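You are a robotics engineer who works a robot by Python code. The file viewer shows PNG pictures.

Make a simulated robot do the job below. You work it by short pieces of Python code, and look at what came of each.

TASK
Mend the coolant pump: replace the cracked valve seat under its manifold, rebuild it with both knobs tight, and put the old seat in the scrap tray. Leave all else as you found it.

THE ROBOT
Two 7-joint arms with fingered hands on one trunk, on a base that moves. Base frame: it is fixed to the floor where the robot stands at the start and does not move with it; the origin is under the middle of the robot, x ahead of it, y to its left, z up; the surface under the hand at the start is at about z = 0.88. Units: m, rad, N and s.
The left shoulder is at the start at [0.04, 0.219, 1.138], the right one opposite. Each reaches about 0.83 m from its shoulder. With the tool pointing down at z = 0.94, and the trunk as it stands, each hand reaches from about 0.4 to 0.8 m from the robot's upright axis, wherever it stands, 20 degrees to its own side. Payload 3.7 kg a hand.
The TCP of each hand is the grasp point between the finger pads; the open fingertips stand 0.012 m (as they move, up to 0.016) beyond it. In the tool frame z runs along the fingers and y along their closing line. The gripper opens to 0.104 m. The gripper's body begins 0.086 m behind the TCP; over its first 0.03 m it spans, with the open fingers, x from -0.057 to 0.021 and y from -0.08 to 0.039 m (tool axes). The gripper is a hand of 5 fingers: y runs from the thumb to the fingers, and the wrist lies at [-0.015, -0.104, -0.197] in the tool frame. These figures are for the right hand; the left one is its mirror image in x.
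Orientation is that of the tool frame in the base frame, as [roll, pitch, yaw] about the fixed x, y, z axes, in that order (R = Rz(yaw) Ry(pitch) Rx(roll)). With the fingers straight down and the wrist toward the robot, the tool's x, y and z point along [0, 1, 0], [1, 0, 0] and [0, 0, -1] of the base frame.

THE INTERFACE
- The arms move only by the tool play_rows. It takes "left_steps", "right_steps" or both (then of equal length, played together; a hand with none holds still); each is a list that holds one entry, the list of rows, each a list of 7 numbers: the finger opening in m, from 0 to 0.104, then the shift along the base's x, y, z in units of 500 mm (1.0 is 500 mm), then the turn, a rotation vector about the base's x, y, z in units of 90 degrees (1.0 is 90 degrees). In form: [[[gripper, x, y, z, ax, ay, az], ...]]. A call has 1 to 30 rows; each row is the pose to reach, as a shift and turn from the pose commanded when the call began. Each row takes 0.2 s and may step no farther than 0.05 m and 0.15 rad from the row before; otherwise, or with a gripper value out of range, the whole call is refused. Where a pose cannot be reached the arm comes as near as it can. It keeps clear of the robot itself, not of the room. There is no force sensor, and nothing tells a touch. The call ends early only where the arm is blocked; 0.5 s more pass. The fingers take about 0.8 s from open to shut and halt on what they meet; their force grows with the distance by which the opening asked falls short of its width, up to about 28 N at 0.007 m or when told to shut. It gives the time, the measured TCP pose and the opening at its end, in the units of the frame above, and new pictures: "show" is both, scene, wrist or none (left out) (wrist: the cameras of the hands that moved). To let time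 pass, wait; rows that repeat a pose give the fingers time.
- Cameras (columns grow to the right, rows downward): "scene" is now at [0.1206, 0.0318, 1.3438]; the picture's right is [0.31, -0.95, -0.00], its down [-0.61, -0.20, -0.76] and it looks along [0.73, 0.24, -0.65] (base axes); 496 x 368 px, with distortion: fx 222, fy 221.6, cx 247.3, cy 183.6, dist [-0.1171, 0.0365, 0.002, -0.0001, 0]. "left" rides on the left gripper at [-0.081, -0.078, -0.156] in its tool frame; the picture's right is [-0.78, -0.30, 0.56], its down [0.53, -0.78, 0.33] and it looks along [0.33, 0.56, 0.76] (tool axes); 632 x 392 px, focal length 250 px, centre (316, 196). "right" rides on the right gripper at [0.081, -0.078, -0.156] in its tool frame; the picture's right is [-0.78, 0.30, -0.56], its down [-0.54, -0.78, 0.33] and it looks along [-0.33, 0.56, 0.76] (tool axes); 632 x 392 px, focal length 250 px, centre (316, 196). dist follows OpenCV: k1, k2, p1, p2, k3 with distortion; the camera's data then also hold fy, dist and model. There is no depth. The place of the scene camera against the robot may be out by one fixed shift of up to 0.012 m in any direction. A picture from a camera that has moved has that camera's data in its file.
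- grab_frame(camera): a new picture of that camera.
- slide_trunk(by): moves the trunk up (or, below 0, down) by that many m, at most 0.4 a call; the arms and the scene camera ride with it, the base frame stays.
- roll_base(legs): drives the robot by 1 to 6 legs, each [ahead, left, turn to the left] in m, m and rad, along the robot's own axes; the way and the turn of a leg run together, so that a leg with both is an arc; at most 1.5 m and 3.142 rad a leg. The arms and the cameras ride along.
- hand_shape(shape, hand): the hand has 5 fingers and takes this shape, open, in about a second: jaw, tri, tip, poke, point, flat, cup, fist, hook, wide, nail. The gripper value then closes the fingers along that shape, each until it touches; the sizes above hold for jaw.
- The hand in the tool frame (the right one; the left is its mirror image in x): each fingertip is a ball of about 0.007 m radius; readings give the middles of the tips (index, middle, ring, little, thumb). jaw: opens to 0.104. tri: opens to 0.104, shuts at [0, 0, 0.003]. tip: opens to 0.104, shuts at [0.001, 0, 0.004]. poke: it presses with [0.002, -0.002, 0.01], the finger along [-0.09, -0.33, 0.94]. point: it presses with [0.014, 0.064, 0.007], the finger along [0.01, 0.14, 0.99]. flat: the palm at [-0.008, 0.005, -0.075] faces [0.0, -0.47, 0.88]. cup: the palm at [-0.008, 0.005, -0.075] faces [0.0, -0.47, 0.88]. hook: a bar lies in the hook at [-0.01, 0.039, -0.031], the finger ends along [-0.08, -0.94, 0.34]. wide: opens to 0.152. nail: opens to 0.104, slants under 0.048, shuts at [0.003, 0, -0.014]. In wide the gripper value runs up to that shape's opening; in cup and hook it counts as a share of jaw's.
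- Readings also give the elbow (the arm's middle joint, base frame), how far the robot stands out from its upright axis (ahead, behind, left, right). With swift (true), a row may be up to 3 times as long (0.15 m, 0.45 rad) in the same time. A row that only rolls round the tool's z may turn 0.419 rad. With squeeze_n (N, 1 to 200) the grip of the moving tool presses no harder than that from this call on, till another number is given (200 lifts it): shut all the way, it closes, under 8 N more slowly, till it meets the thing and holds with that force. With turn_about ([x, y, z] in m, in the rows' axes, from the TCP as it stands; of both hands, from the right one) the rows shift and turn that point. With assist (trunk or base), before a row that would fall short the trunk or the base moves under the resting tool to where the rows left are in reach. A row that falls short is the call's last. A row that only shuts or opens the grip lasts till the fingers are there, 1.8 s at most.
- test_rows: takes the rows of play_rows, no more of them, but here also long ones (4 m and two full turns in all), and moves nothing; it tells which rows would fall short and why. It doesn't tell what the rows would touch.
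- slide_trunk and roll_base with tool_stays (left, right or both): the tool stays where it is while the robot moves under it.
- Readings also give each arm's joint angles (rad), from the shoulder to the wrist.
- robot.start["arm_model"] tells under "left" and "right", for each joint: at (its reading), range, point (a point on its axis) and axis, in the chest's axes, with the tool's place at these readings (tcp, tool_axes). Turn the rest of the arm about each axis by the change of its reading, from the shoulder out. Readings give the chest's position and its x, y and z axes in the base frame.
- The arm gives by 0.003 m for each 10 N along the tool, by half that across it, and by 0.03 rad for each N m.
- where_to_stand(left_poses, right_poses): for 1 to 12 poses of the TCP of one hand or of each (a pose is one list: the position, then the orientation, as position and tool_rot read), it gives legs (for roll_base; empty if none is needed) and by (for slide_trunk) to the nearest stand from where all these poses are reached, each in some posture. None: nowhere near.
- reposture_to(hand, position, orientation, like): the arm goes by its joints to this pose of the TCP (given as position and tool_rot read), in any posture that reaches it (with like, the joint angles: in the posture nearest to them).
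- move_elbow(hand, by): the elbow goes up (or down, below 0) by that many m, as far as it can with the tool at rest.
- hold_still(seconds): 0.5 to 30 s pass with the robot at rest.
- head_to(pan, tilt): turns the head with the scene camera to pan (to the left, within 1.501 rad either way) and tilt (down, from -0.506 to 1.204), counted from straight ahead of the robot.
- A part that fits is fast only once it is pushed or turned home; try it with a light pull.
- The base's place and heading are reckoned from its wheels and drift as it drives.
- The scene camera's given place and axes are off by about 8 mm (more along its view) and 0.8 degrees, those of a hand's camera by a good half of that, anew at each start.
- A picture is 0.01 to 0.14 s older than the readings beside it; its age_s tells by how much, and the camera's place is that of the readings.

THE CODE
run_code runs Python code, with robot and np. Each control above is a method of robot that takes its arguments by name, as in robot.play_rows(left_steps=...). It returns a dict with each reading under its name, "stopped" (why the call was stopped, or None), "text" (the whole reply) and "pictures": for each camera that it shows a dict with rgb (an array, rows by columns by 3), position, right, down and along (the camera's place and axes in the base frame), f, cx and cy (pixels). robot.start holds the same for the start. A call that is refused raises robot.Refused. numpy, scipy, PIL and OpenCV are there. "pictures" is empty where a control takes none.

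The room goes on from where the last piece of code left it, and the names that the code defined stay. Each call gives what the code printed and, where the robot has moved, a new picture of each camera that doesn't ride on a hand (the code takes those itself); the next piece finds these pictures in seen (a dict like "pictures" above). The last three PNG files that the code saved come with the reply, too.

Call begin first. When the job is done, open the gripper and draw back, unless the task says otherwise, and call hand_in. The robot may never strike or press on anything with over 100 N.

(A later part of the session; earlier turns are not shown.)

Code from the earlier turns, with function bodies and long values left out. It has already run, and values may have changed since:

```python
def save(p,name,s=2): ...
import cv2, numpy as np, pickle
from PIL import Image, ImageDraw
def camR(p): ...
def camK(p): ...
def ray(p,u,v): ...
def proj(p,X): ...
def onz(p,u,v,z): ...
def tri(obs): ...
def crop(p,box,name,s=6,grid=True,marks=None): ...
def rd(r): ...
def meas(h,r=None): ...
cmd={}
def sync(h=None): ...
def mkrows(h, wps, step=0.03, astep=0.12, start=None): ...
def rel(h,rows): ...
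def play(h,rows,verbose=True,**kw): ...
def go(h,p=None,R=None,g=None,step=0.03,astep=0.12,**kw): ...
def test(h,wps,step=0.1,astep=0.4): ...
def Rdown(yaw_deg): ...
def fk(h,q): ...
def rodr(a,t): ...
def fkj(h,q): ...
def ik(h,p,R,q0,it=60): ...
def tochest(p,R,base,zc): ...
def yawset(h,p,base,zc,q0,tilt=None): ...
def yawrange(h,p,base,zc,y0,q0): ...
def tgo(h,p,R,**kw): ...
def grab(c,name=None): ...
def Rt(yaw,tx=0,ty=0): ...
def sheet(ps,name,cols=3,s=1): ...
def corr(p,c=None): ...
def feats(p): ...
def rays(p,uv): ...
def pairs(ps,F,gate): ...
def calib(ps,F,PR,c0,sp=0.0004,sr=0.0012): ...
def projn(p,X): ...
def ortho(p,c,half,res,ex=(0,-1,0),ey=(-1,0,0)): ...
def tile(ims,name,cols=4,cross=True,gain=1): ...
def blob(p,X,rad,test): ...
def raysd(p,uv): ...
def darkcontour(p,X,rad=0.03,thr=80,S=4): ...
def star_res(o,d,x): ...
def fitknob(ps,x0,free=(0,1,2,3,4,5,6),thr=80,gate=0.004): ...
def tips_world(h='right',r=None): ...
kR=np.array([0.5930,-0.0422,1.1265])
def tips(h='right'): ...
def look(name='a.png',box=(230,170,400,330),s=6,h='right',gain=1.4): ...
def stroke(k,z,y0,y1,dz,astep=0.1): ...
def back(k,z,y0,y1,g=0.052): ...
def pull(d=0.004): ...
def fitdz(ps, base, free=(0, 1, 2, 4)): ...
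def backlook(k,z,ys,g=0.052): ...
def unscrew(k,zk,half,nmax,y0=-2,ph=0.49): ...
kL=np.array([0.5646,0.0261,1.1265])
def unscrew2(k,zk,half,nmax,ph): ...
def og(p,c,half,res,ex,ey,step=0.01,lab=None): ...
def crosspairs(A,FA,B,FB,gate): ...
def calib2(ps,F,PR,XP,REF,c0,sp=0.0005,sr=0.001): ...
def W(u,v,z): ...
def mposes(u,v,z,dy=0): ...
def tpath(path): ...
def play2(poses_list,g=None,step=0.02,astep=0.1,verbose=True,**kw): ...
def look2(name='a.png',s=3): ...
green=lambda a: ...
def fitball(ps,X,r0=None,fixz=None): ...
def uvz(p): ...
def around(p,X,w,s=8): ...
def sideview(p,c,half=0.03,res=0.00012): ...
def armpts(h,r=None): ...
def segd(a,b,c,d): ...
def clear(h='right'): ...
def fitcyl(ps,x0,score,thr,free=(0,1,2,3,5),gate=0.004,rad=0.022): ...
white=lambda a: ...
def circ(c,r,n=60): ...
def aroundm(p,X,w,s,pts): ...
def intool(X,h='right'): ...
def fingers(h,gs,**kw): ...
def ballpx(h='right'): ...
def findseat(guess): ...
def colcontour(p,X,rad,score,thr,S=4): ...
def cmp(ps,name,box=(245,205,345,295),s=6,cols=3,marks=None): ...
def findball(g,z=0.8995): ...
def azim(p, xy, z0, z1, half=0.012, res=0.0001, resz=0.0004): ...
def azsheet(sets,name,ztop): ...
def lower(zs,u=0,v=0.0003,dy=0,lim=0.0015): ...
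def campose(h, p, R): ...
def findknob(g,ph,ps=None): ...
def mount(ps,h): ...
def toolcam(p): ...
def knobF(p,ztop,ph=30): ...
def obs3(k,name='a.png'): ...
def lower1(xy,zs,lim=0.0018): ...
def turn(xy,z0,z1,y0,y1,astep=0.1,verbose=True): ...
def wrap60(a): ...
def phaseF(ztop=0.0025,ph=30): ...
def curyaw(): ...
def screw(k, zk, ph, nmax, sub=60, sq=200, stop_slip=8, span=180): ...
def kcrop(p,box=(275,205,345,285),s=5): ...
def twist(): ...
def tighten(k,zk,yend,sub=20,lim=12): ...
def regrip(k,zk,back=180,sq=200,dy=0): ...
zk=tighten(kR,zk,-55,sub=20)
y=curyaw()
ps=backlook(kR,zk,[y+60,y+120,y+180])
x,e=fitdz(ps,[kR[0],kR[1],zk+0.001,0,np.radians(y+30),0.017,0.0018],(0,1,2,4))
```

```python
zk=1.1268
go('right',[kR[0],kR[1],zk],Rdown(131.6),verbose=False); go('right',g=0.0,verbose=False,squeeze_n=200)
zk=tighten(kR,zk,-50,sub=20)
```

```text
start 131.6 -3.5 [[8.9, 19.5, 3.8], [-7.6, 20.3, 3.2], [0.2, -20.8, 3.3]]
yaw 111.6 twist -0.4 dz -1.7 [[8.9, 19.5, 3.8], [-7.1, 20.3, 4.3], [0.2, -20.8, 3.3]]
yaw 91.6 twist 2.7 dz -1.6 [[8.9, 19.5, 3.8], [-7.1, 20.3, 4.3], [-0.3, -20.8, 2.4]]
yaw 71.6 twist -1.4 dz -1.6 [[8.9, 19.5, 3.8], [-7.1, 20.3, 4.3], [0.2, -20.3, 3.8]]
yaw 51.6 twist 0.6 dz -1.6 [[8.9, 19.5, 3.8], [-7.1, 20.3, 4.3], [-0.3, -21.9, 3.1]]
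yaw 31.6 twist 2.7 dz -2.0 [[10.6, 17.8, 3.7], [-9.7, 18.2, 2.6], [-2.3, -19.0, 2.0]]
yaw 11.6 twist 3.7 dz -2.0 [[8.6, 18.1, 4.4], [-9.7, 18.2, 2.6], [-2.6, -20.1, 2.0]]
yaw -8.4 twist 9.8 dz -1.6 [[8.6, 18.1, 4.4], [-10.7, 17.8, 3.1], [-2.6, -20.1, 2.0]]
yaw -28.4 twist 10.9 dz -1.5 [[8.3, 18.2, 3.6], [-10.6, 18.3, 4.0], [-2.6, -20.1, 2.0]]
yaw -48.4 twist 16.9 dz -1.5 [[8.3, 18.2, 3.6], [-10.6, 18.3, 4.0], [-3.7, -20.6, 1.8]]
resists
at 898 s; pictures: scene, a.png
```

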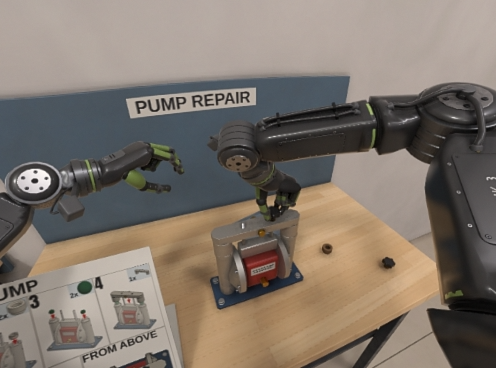

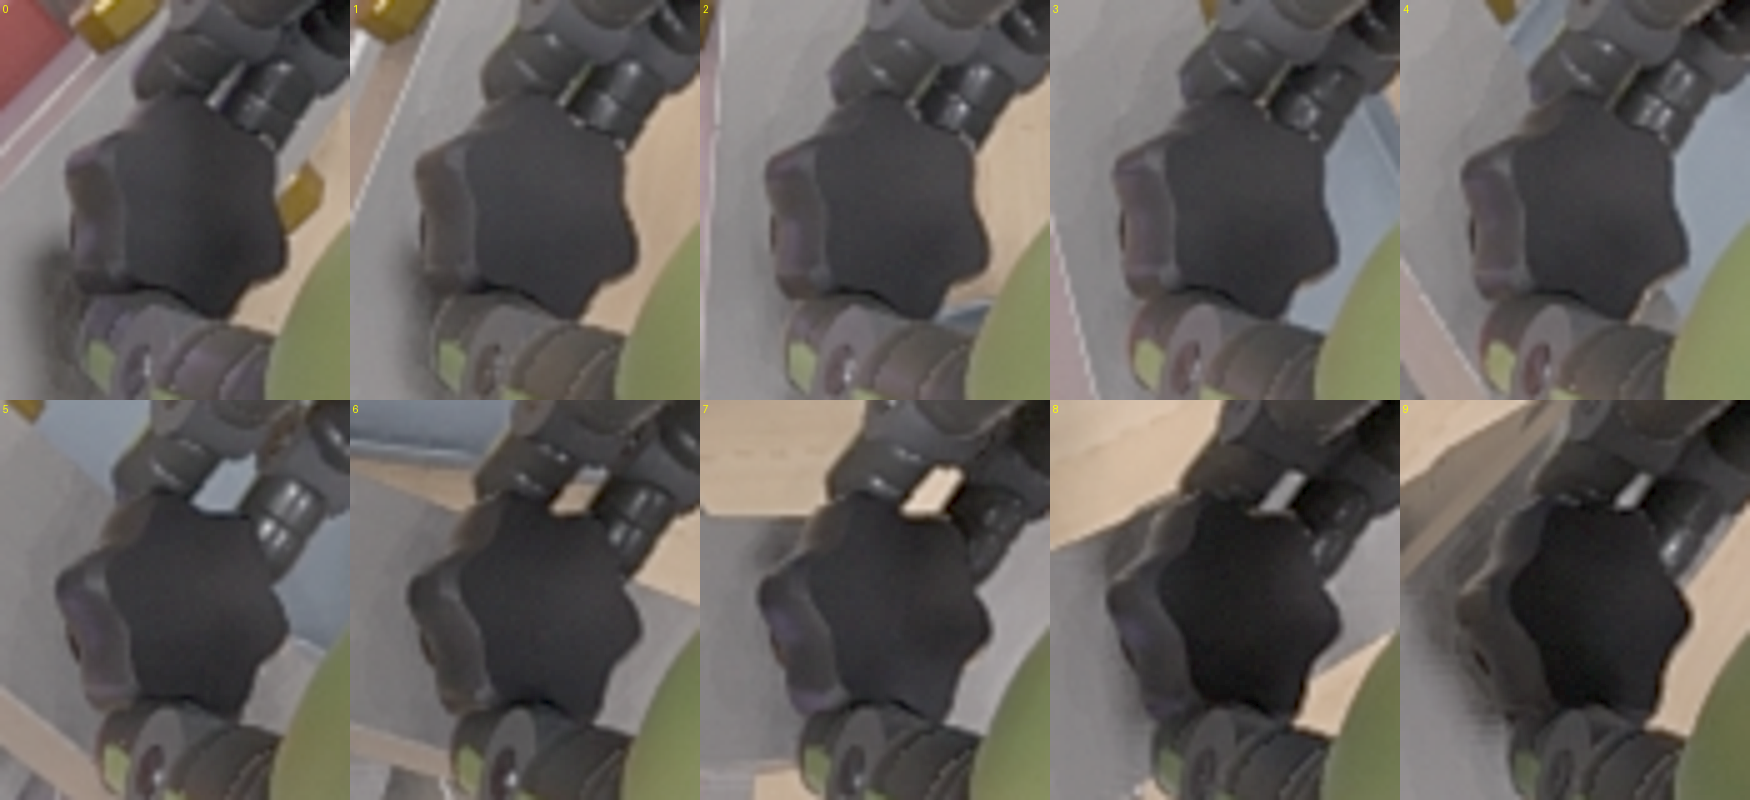

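```python
y=curyaw(); print(twist())
go('right',[kR[0],kR[1],zk],Rdown(y+12),verbose=False); print('relaxed',twist())
go('right',g=0.052,verbose=False)
ps=backlook(kR,zk,[y+80,y+140,y+200])
for p0 in (0,20,40):
    x,e=fitdz(ps,[kR[0],kR[1],zk+0.002,0,np.radians(p0),0.017,0.0018],(0,1,2,4)); print(x[:3],np.degrees(x[4])%60,e,zk)
pl,ps_,pr=obs3(kR,'b.png')
```

```text
16.93941464501388
relaxed 6.506696192141466
[ 0.5937 -0.0432  1.1296] 7.085011798463563 0.68 1.126049999999999
[ 0.5937 -0.0432  1.1297] 7.630090072511789 0.84 1.126049999999999
[ 0.5937 -0.0432  1.1297] 7.412786459386215 0.84 1.126049999999999
at 907 s; pictures: scene, b.png
```

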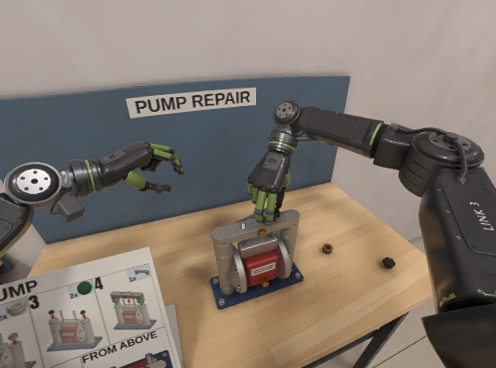

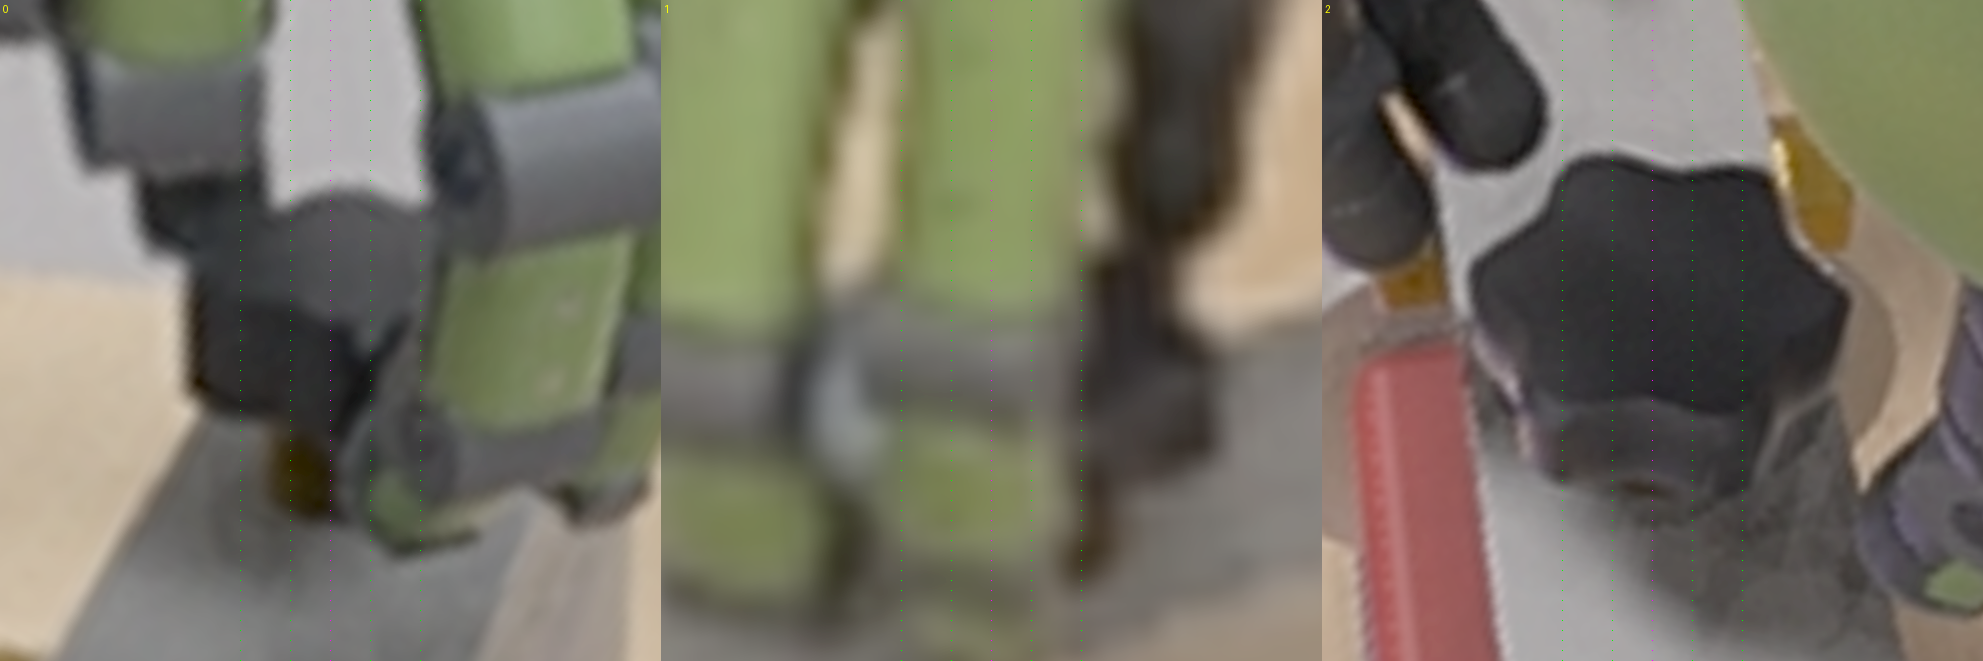

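```python
phR=7.3
go('right',[kR[0],kR[1],1.17],verbose=False)
print(cmd['left'][0], uvz(cmd['left'][0]))
go('left',W(0.07,0.23,1.24),verbose=False)
g2=np.array([0.6257,-0.4167])
wps=[([kR[0],kR[1],1.18],Rdown(90),None),([0.61,-0.25,1.17],Rdown(50),None),([g2[0],g2[1],1.05],Rdown(29.6),None),([g2[0],g2[1],0.95],Rdown(29.6),None)]
print(test('right',wps))
```

```text
[0.5801 0.1757 1.22  ] [0.07 0.17 1.22]
every row is in reach
right fingertips at the last pose, as now bent (base frame): [[0.65, -0.393, 0.945], [0.659, -0.408, 0.945], [0.632, -0.442, 1.004], [0.636, -0.453, 1.01], [0.596, -0.434, 0.946]]
at 910 s; pictures: scene
```

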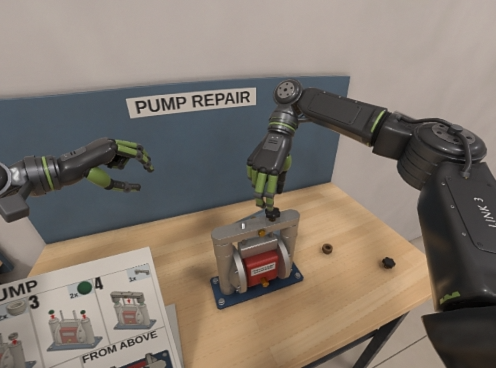

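```python
rows=mkrows('right',wps,0.035,0.12); print(len(rows))
play('right',rows)
x,p=findknob(g2,59.6); look('a.png',(200,120,420,340),4)
```

```text
24
right pos [ 0.6249 -0.417   0.9484] err mm [-0.8 -0.3 -1.6] rot err [-0.0035  0.0021 -0.0044] gap 0.0518 t 915.5
knob [ 0.6288 -0.4188] 61.4 0.52 [-3.4278  2.6586 41.3977]
at 916 s; pictures: scene, a.png
```

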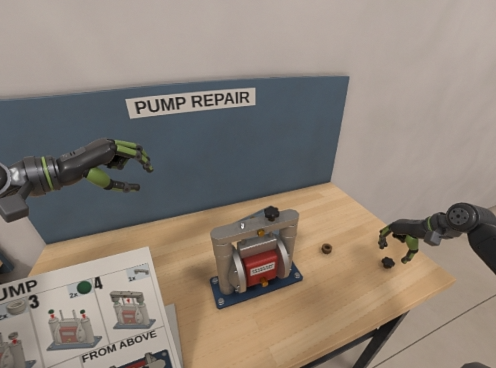

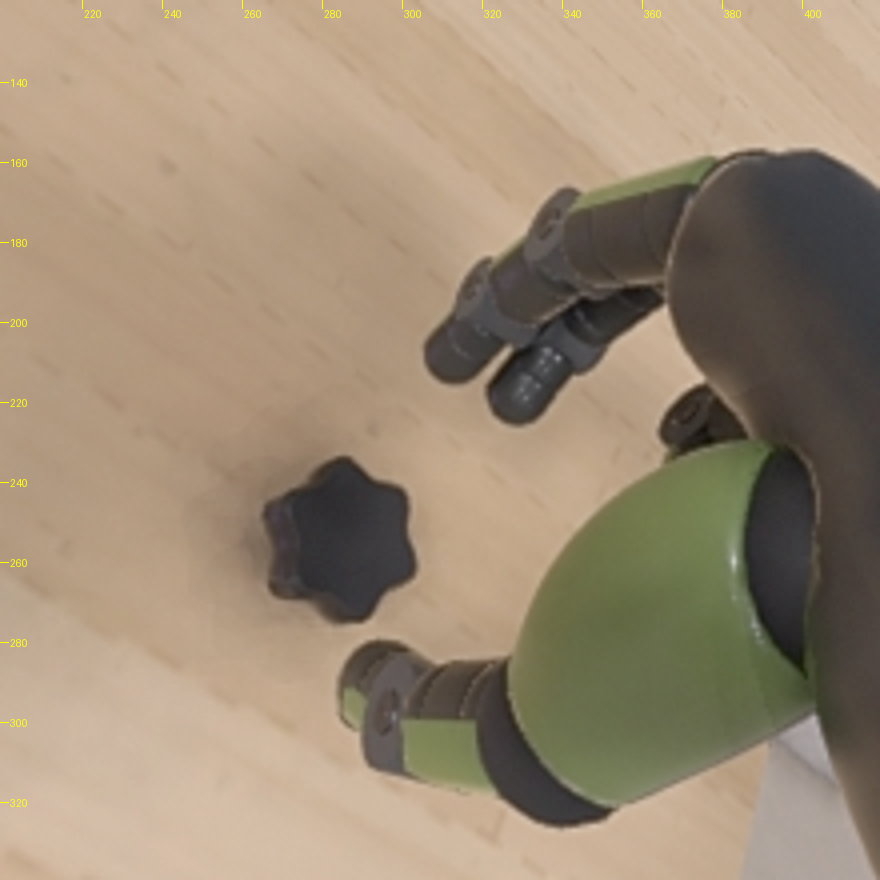

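```python
go('right',[x[0]+0.0005,x[1],0.925],Rdown(31),step=0.012)
x,p=findknob(x[:2],61)
go('right',[x[0]+0.0005,x[1],0.9052],Rdown(np.degrees(x[4])-30),step=0.006)
x,p=findknob(x[:2],61); print(knobF(p,-0.003+0.0,30))
look('a.png')
```

```text
right pos [ 0.628  -0.4184  0.9227] err mm [-1.3083  0.43   -2.3   ] rot err [-0.0027  0.0026 -0.0019] gap 0.0518 t 916.7
knob [ 0.6267 -0.417 ] 60.2 0.28 [ 1.8522 -0.3649 15.6996]
right pos [ 0.6283 -0.4176  0.9021] err mm [ 1.1045 -0.5597 -3.1   ] rot err [-0.0018  0.0031  0.0016] gap 0.0518 t 918.3
knob [ 0.6274 -0.4185] 59.8 0.25 [-0.3254 -1.2723 -4.8955]
(array([ 0.0018, -0.0029, -0.003 , -0.015 ,  0.5159,  0.017 ,  0.0018]), 0.26)
at 918 s; pictures: scene, a.png
```

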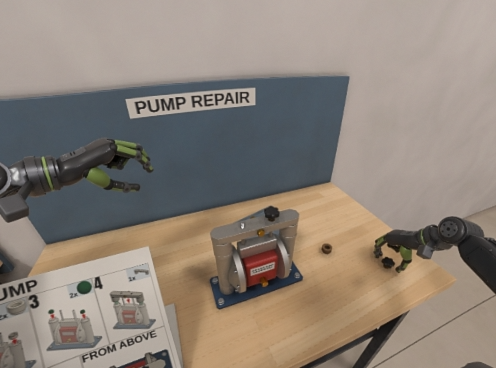

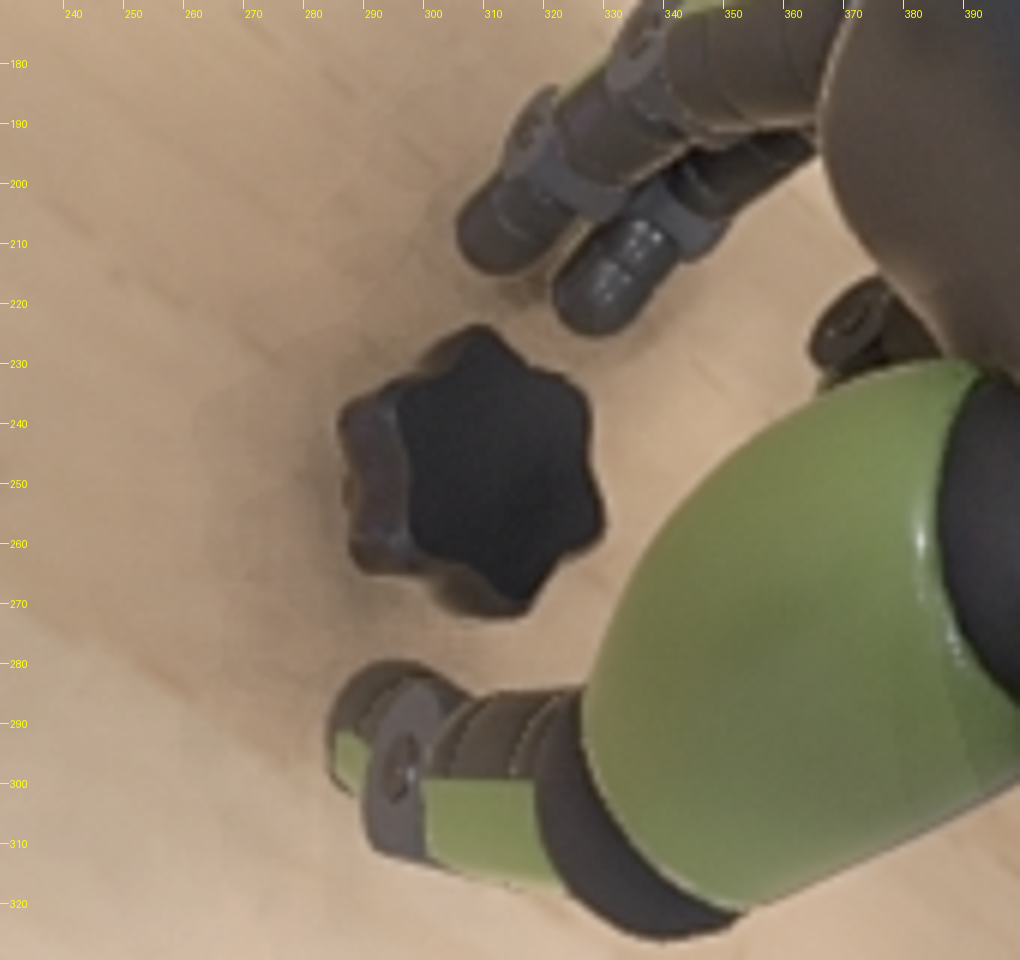

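```python
print(knobF(p,0.004,30))
c=cmd['right'][0].copy()
go('right',c+[-0.0004,-0.0002,0.0006],verbose=False)
fingers('right',(0.042,0.036),squeeze_n=12); fingers('right',(0.03,0.0)); print(tips())
a1=kcrop(grab('right'))
go('right',cmd['right'][0]+[0,0,0.04],step=0.008); print(tips())
p=grab('right'); a2=kcrop(p); print(knobF(p,0.0025,30)); tile([a1,a2],'a.png',2,False)
```

```text
(array([-0.002 ,  0.0013,  0.004 , -0.008 ,  0.5108,  0.017 ,  0.0018]), 0.36)
right pos [ 0.6279 -0.4176  0.9025] err mm [ 1.1045 -0.3597 -3.3   ] rot err [-0.0037  0.0043 -0.0024] gap 0.034 t 920.7
right pos [ 0.6279 -0.4176  0.9023] err mm [ 1.1045 -0.3597 -3.5   ] rot err [-0.0037  0.0043 -0.0024] gap 0.0301 t 922.0
[[8.6, 21.5, 4.0], [-8.9, 21.8, 2.4], [-0.6, -20.0, 2.7]]
right pos [ 0.626  -0.4174  0.9447] err mm [-0.7955 -0.1597 -1.1   ] rot err [-0.0037  0.0043 -0.0024] gap 0.029 t 923.4
[[7.0, 20.3, 4.4], [-9.1, 21.6, 4.3], [-0.6, -20.0, 2.7]]
(array([ 0.0019, -0.0017,  0.0025, -0.0095,  0.5678,  0.017 ,  0.0018]), 0.47)
at 923 s; pictures: scene, a.png
```

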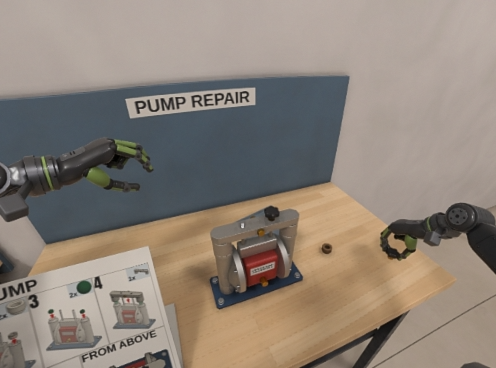

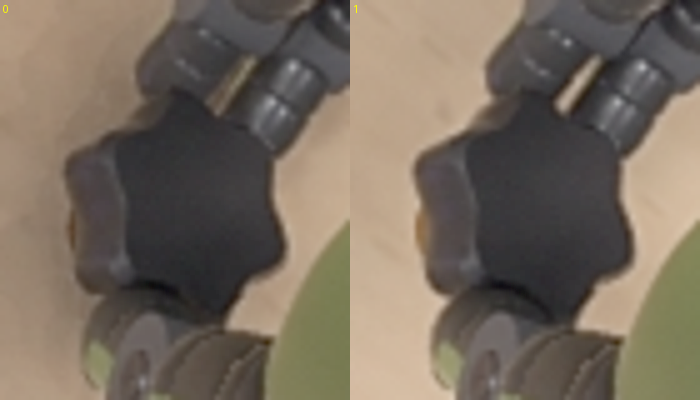

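```python
wps=[([g2[0],g2[1],1.08],Rdown(30),None),([0.61,-0.27,1.185],Rdown(50),None),([kR[0],kR[1],1.185],Rdown(85),None),([kL[0],kL[1],1.18],Rdown(100),None)]
print(test('right',wps))
play('right',mkrows('right',wps,0.03,0.12))
print(tips()); print(clear('right'))
go('right',[kL[0],kL[1],1.15],step=0.01)
pl,ps_,pr=obs3(kL,'a.png'); Image.fromarray(pl['rgb']).save('b.png')
```

```text
every row is in reach
right fingertips at the last pose, as now bent (base frame): [[0.554, 0.045, 1.175], [0.57, 0.049, 1.175], [0.59, 0.026, 1.245], [0.602, 0.026, 1.249], [0.568, 0.006, 1.176]]
right pos [0.5641 0.0263 1.1793] err mm [-0.9  0.2 -0.7] rot err [-0.0001  0.004  -0.0049] gap 0.0293 t 928.5
[[7.0, 20.3, 4.4], [-7.5, 20.6, 2.5], [0.0, -20.9, 3.2]]
   elbow [ 0.4558 -0.3298  1.333 ] wrist [ 0.5949 -0.0752  1.377 ] {'studR': (np.float64(0.261), np.float64(0.169), np.float64(0.238)), 'towR': (np.float64(0.304), np.float64(0.235), np.float64(0.29))}
None
right pos [0.5652 0.0249 1.149 ] err mm [ 0.2 -1.2 -1. ] rot err [ 0.0012  0.0022 -0.0049] gap 0.0296 t 929.4
at 929 s; pictures: scene, a.png, b.png
```

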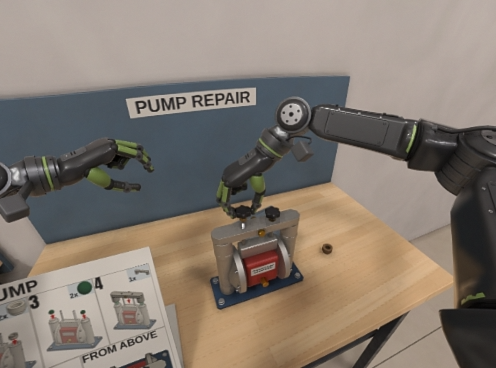

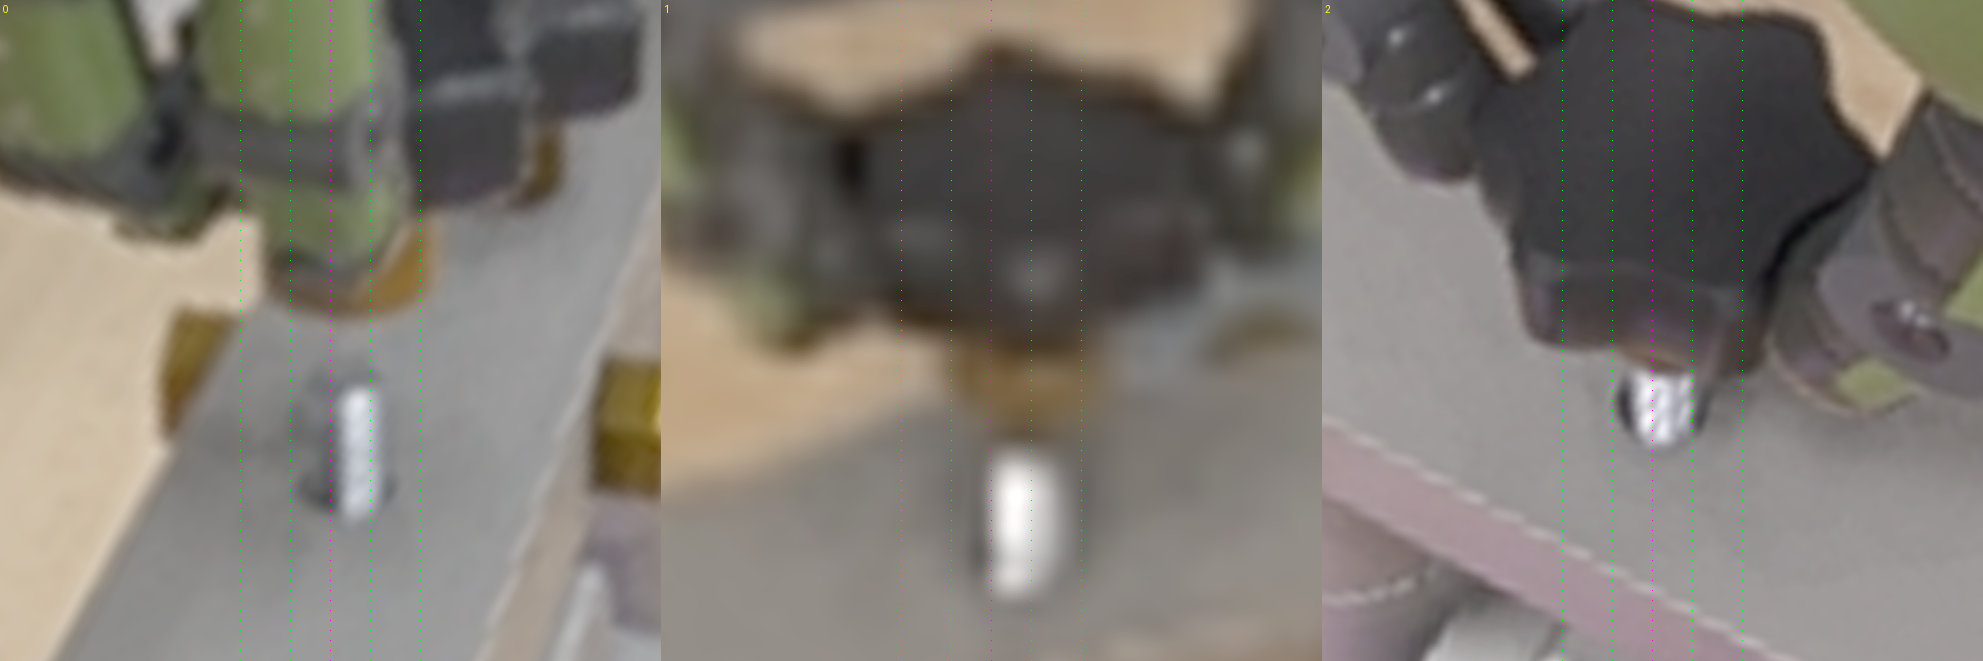

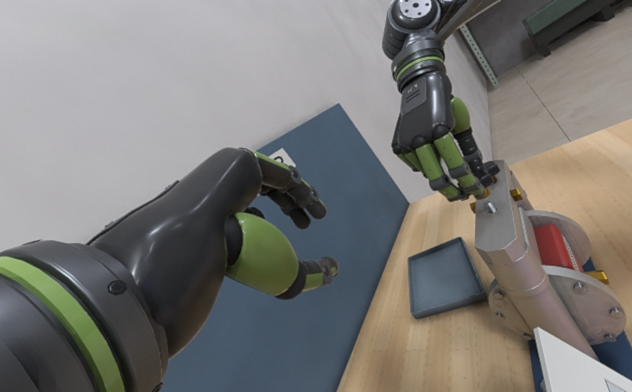

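```python
ok=lower1(kL,[1.146,1.143,1.140,1.137,1.134,1.132,1.130],lim=0.0012)
pl,ps_,pr=obs3(kL,'a.png')
```

```text
1.146 [ 0.1  0.5 -0.5] [[7.0, 20.3, 4.4], [-9.4, 21.0, 2.9], [0.0, -20.9, 3.2]]
1.143 [ 1.1  0.  -1.7] [[7.0, 20.3, 4.4], [-9.4, 21.0, 2.9], [0.0, -20.9, 3.2]]
1.14 [ 0.2 -0.4 -1.3] [[8.9, 21.1, 4.2], [-8.4, 21.9, 3.7], [-0.3, -21.1, 3.5]]
1.137 [ 1.1  1.  -0.7] [[8.9, 21.1, 4.2], [-8.4, 21.9, 3.7], [-0.1, -21.0, 3.1]]
1.134 [-1.3  1.2 -1.7] [[8.9, 21.1, 4.2], [-8.4, 21.9, 3.7], [-0.1, -21.0, 3.1]]
1.132 [ 0.9  0.1 -1.2] [[8.9, 21.1, 4.2], [-8.3, 21.0, 4.2], [1.0, -20.7, 2.5]]
1.13 [0.8 0.2 0.4] [[8.9, 21.1, 4.2], [-8.9, 21.7, 3.2], [1.0, -20.7, 2.5]]
at 935 s; pictures: scene, a.png
```

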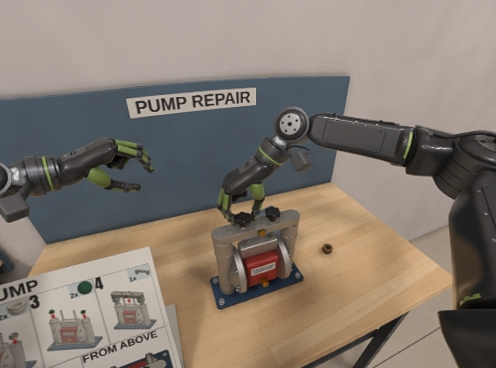

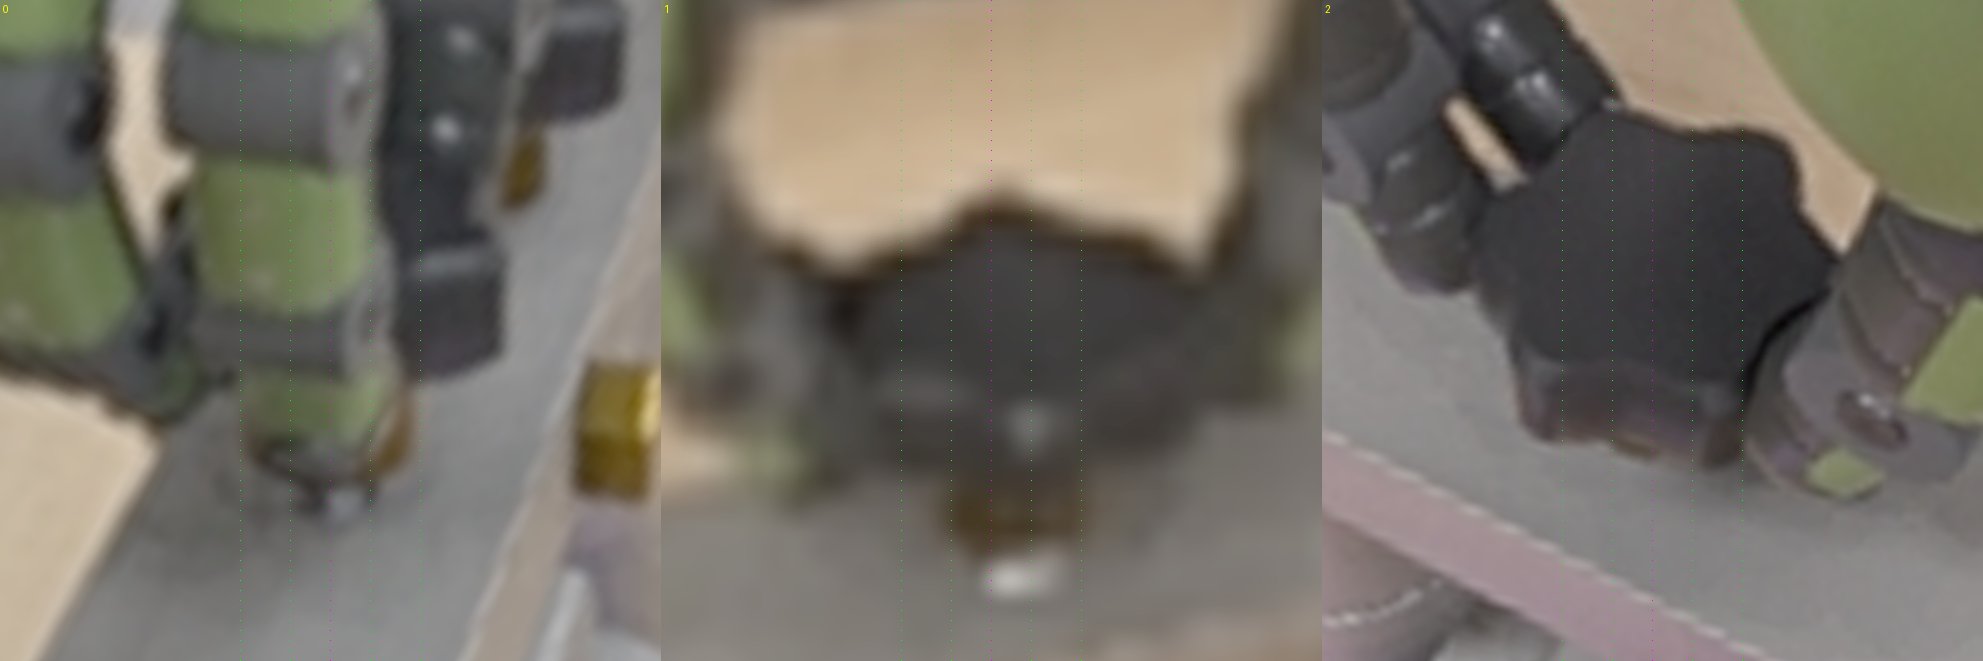

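```python
ok=lower1(kL,[1.1292],lim=0.003)
turn(kL,1.1292,1.1287,100,-20)
print(tips(),twist())
p0,a,b=pull(0.003)
go('right',p0,step=0.002)
pl,ps_,pr=obs3(kL,'a.png'); tile([kcrop(a),kcrop(b)],'b.png',2,False)
```

```text
1.1292 [-0.4 -0.3  2.3] [[8.2, 20.2, 4.5], [-8.9, 21.7, 3.2], [1.0, -20.7, 2.5]]
right pos [0.5656 0.0261 1.1299] err mm [0.6 0.  1.2] rot err [-0.0007  0.0009  0.0003] gap 0.0283 t 940.2
[[8.2, 20.2, 4.5], [-8.9, 21.7, 3.2], [0.2, -20.7, 3.3]] 0.26922724682523297
   pull 3.0 followed mm 0.5 tips [[8.2, 20.2, 4.5], [-8.9, 21.7, 3.2], [1.0, -21.3, 2.5]]
right pos [0.5655 0.0261 1.1297] err mm [0.5 0.  1. ] rot err [-0.0028 -0.0017 -0.0017] gap 0.028 t 941.6
at 942 s; pictures: scene, a.png, b.png
```

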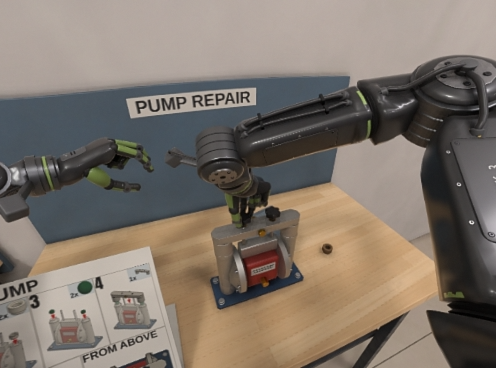

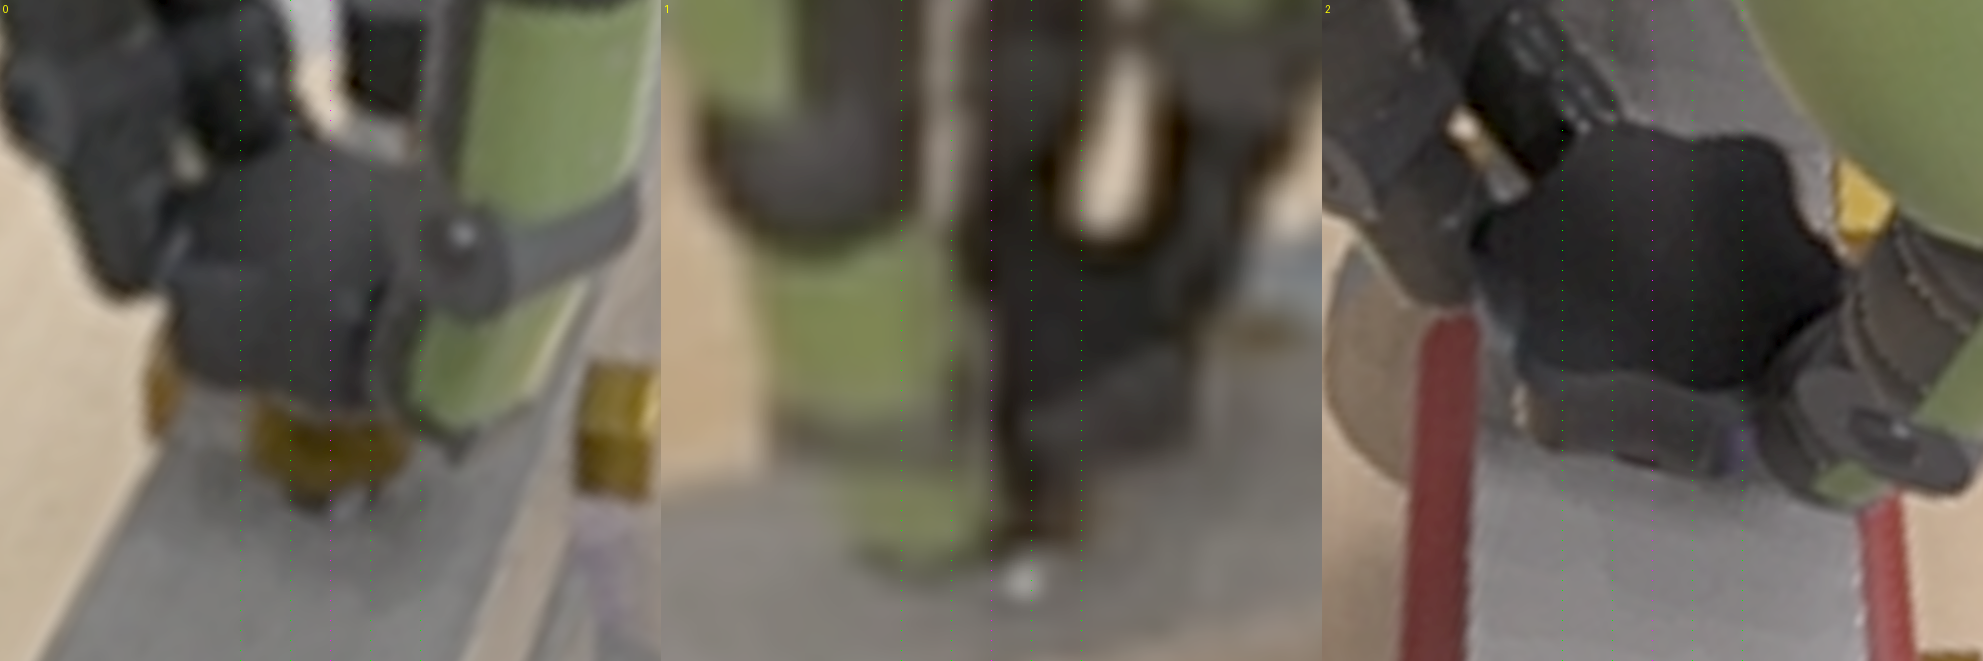

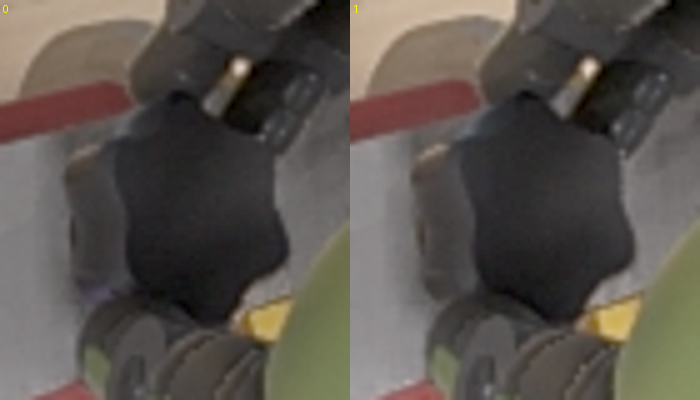

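```python
def stroke(k,zk,back=180,sub=60,lim=10,show=False):
    y=curyaw(); ps=backlook(k,zk,[y+back-120,y+back-60,y+back])
    x,e=fitdz(ps,[k[0],k[1],zk+0.003,0,np.radians(y+30),0.017,0.0018],(0,1,2,4))
    d=wrap60(np.degrees(x[4])-(y+30)); print('top',round(x[2],4),x[:2],'lag',round(d,1),e,'zk',round(zk,4))
    if abs(d)>12 or abs(x[2]-0.003-zk)>0.004: print('odd'); return zk,False,x
    y0=y+back+d
    if y0>172: y0-=60; back-=60
    go('right',[k[0],k[1],zk],Rdown(y0),verbose=False); go('right',g=0.0,verbose=False,squeeze_n=200)
    y=y0; ims=[kcrop(grab('right'))]; out=[]; ok=True
    while y-sub>=-32:
        turn(k,zk,zk-0.0015*sub/360,y,y-sub,verbose=False); y-=sub; zk-=0.0015*sub/360
        ims.append(kcrop(grab('right'))); t=twist(); out.append((round(y),round(t,1),round((meas('right')[0][2]-zk)*1000,1)))
        if t>lim: ok=False; break
    global turned; turned+=y0-y
    print('  ',out,'turned',turned); allims.extend([ims[0],ims[-1]]); return zk,ok,x
turned=120; allims=[]; zl=1.1312
for i in range(4):
    zl,ok,x=stroke(kL,zl)
    if not ok: break
tile(allims,'a.png',4,False)
```

```text
top 1.1334 [0.5655 0.0264] lag 1.1 0.59 zk 1.1312
   [(101, np.float64(-1.3), np.float64(-2.6)), (41, np.float64(-2.3), np.float64(-1.0)), (-19, np.float64(-7.1), np.float64(-0.8))] turned 300.0
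top 1.1328 [0.5655 0.0265] lag 2.7 0.84 zk 1.1304
   [(104, np.float64(-2.1), np.float64(-2.8)), (44, np.float64(-4.1), np.float64(-1.9)), (-16, np.float64(0.1), np.float64(-1.8))] turned 480.0
top 1.1313 [0.5658 0.0262] lag 4.0 0.49 zk 1.1297
   [(108, np.float64(-7.5), np.float64(-1.3)), (48, np.float64(-5.4), np.float64(-2.6)), (-12, np.float64(2.8), np.float64(-2.2))] turned 660.0
top 1.1326 [0.5649 0.0258] lag 0.9 0.81 zk 1.1289
   [(109, np.float64(-1.4), np.float64(-1.5)), (49, np.float64(1.6), np.float64(-1.2)), (-11, np.float64(-6.2), np.float64(-1.2))] turned 840.0
at 1013 s; pictures: scene, a.png
```

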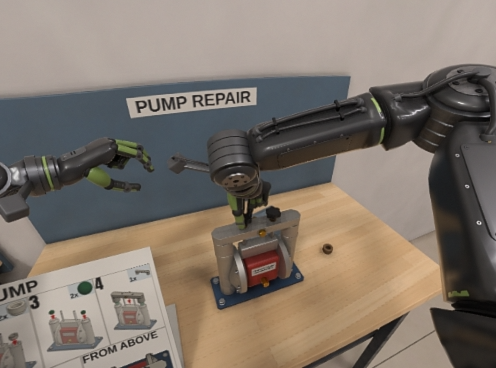

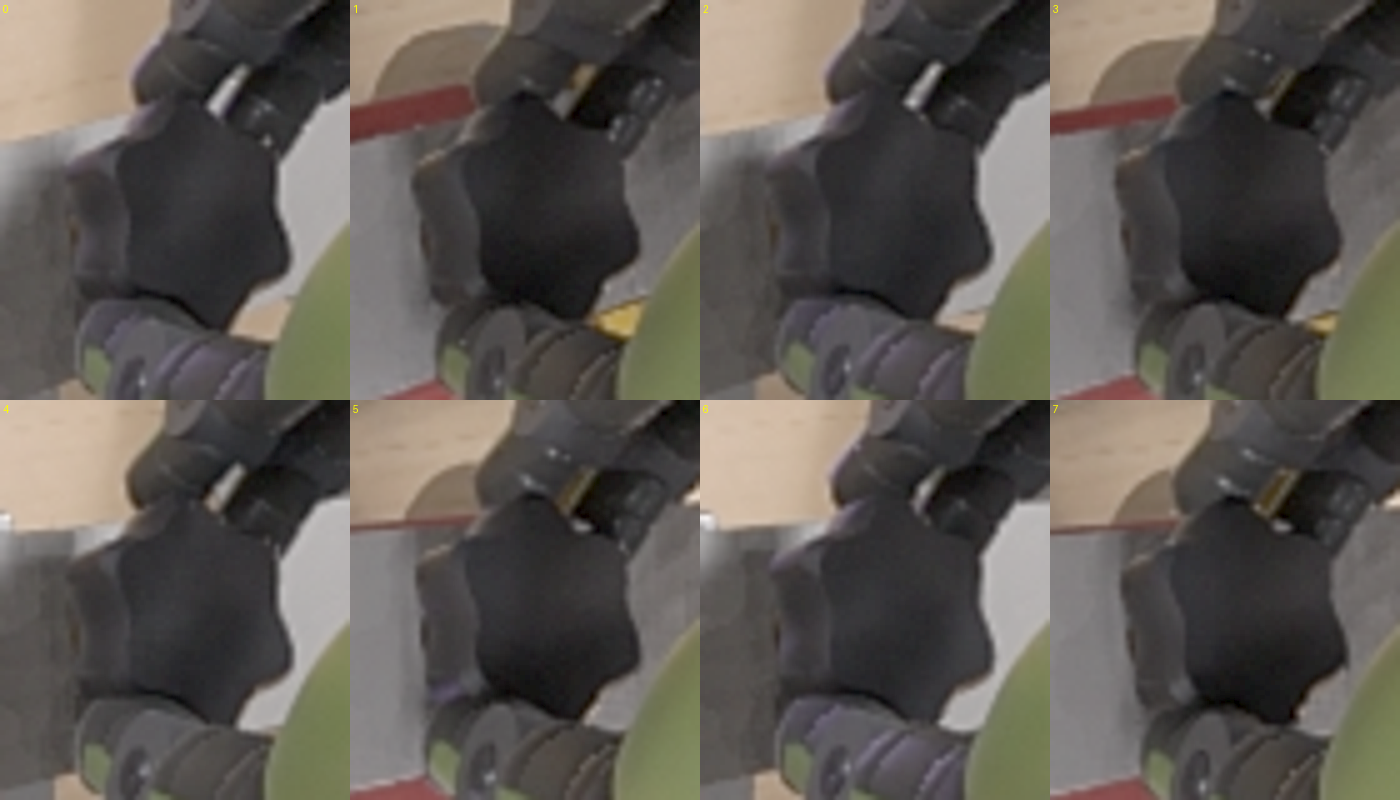

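```python
allims=[]
for i in range(3):
    zl,ok,x=stroke(kL,zl)
    if not ok: break
tile(allims,'a.png',4,False); pl,ps_,pr=obs3(kL,'b.png')
```

```text
top 1.1313 [0.5669 0.0266] lag 2.5 1.09 zk 1.1282
   [(111, np.float64(-4.8), np.float64(-2.0)), (51, np.float64(-1.8), np.float64(-1.8)), (-9, np.float64(-3.6), np.float64(-1.9))] turned 1020.0
top 1.1307 [0.5654 0.0255] lag 3.3 0.84 zk 1.1274
   [(55, np.float64(-2.9), np.float64(-1.3)), (-5, np.float64(-2.7), np.float64(-1.1))] turned 1140.0
top 1.1309 [0.5657 0.0265] lag -2.6 0.85 zk 1.1269
   [(112, np.float64(-0.6), np.float64(-2.9)), (52, np.float64(-2.6), np.float64(-2.9)), (-8, np.float64(1.6), np.float64(-2.8))] turned 1320.0
at 1065 s; pictures: scene, a.png, b.png
```

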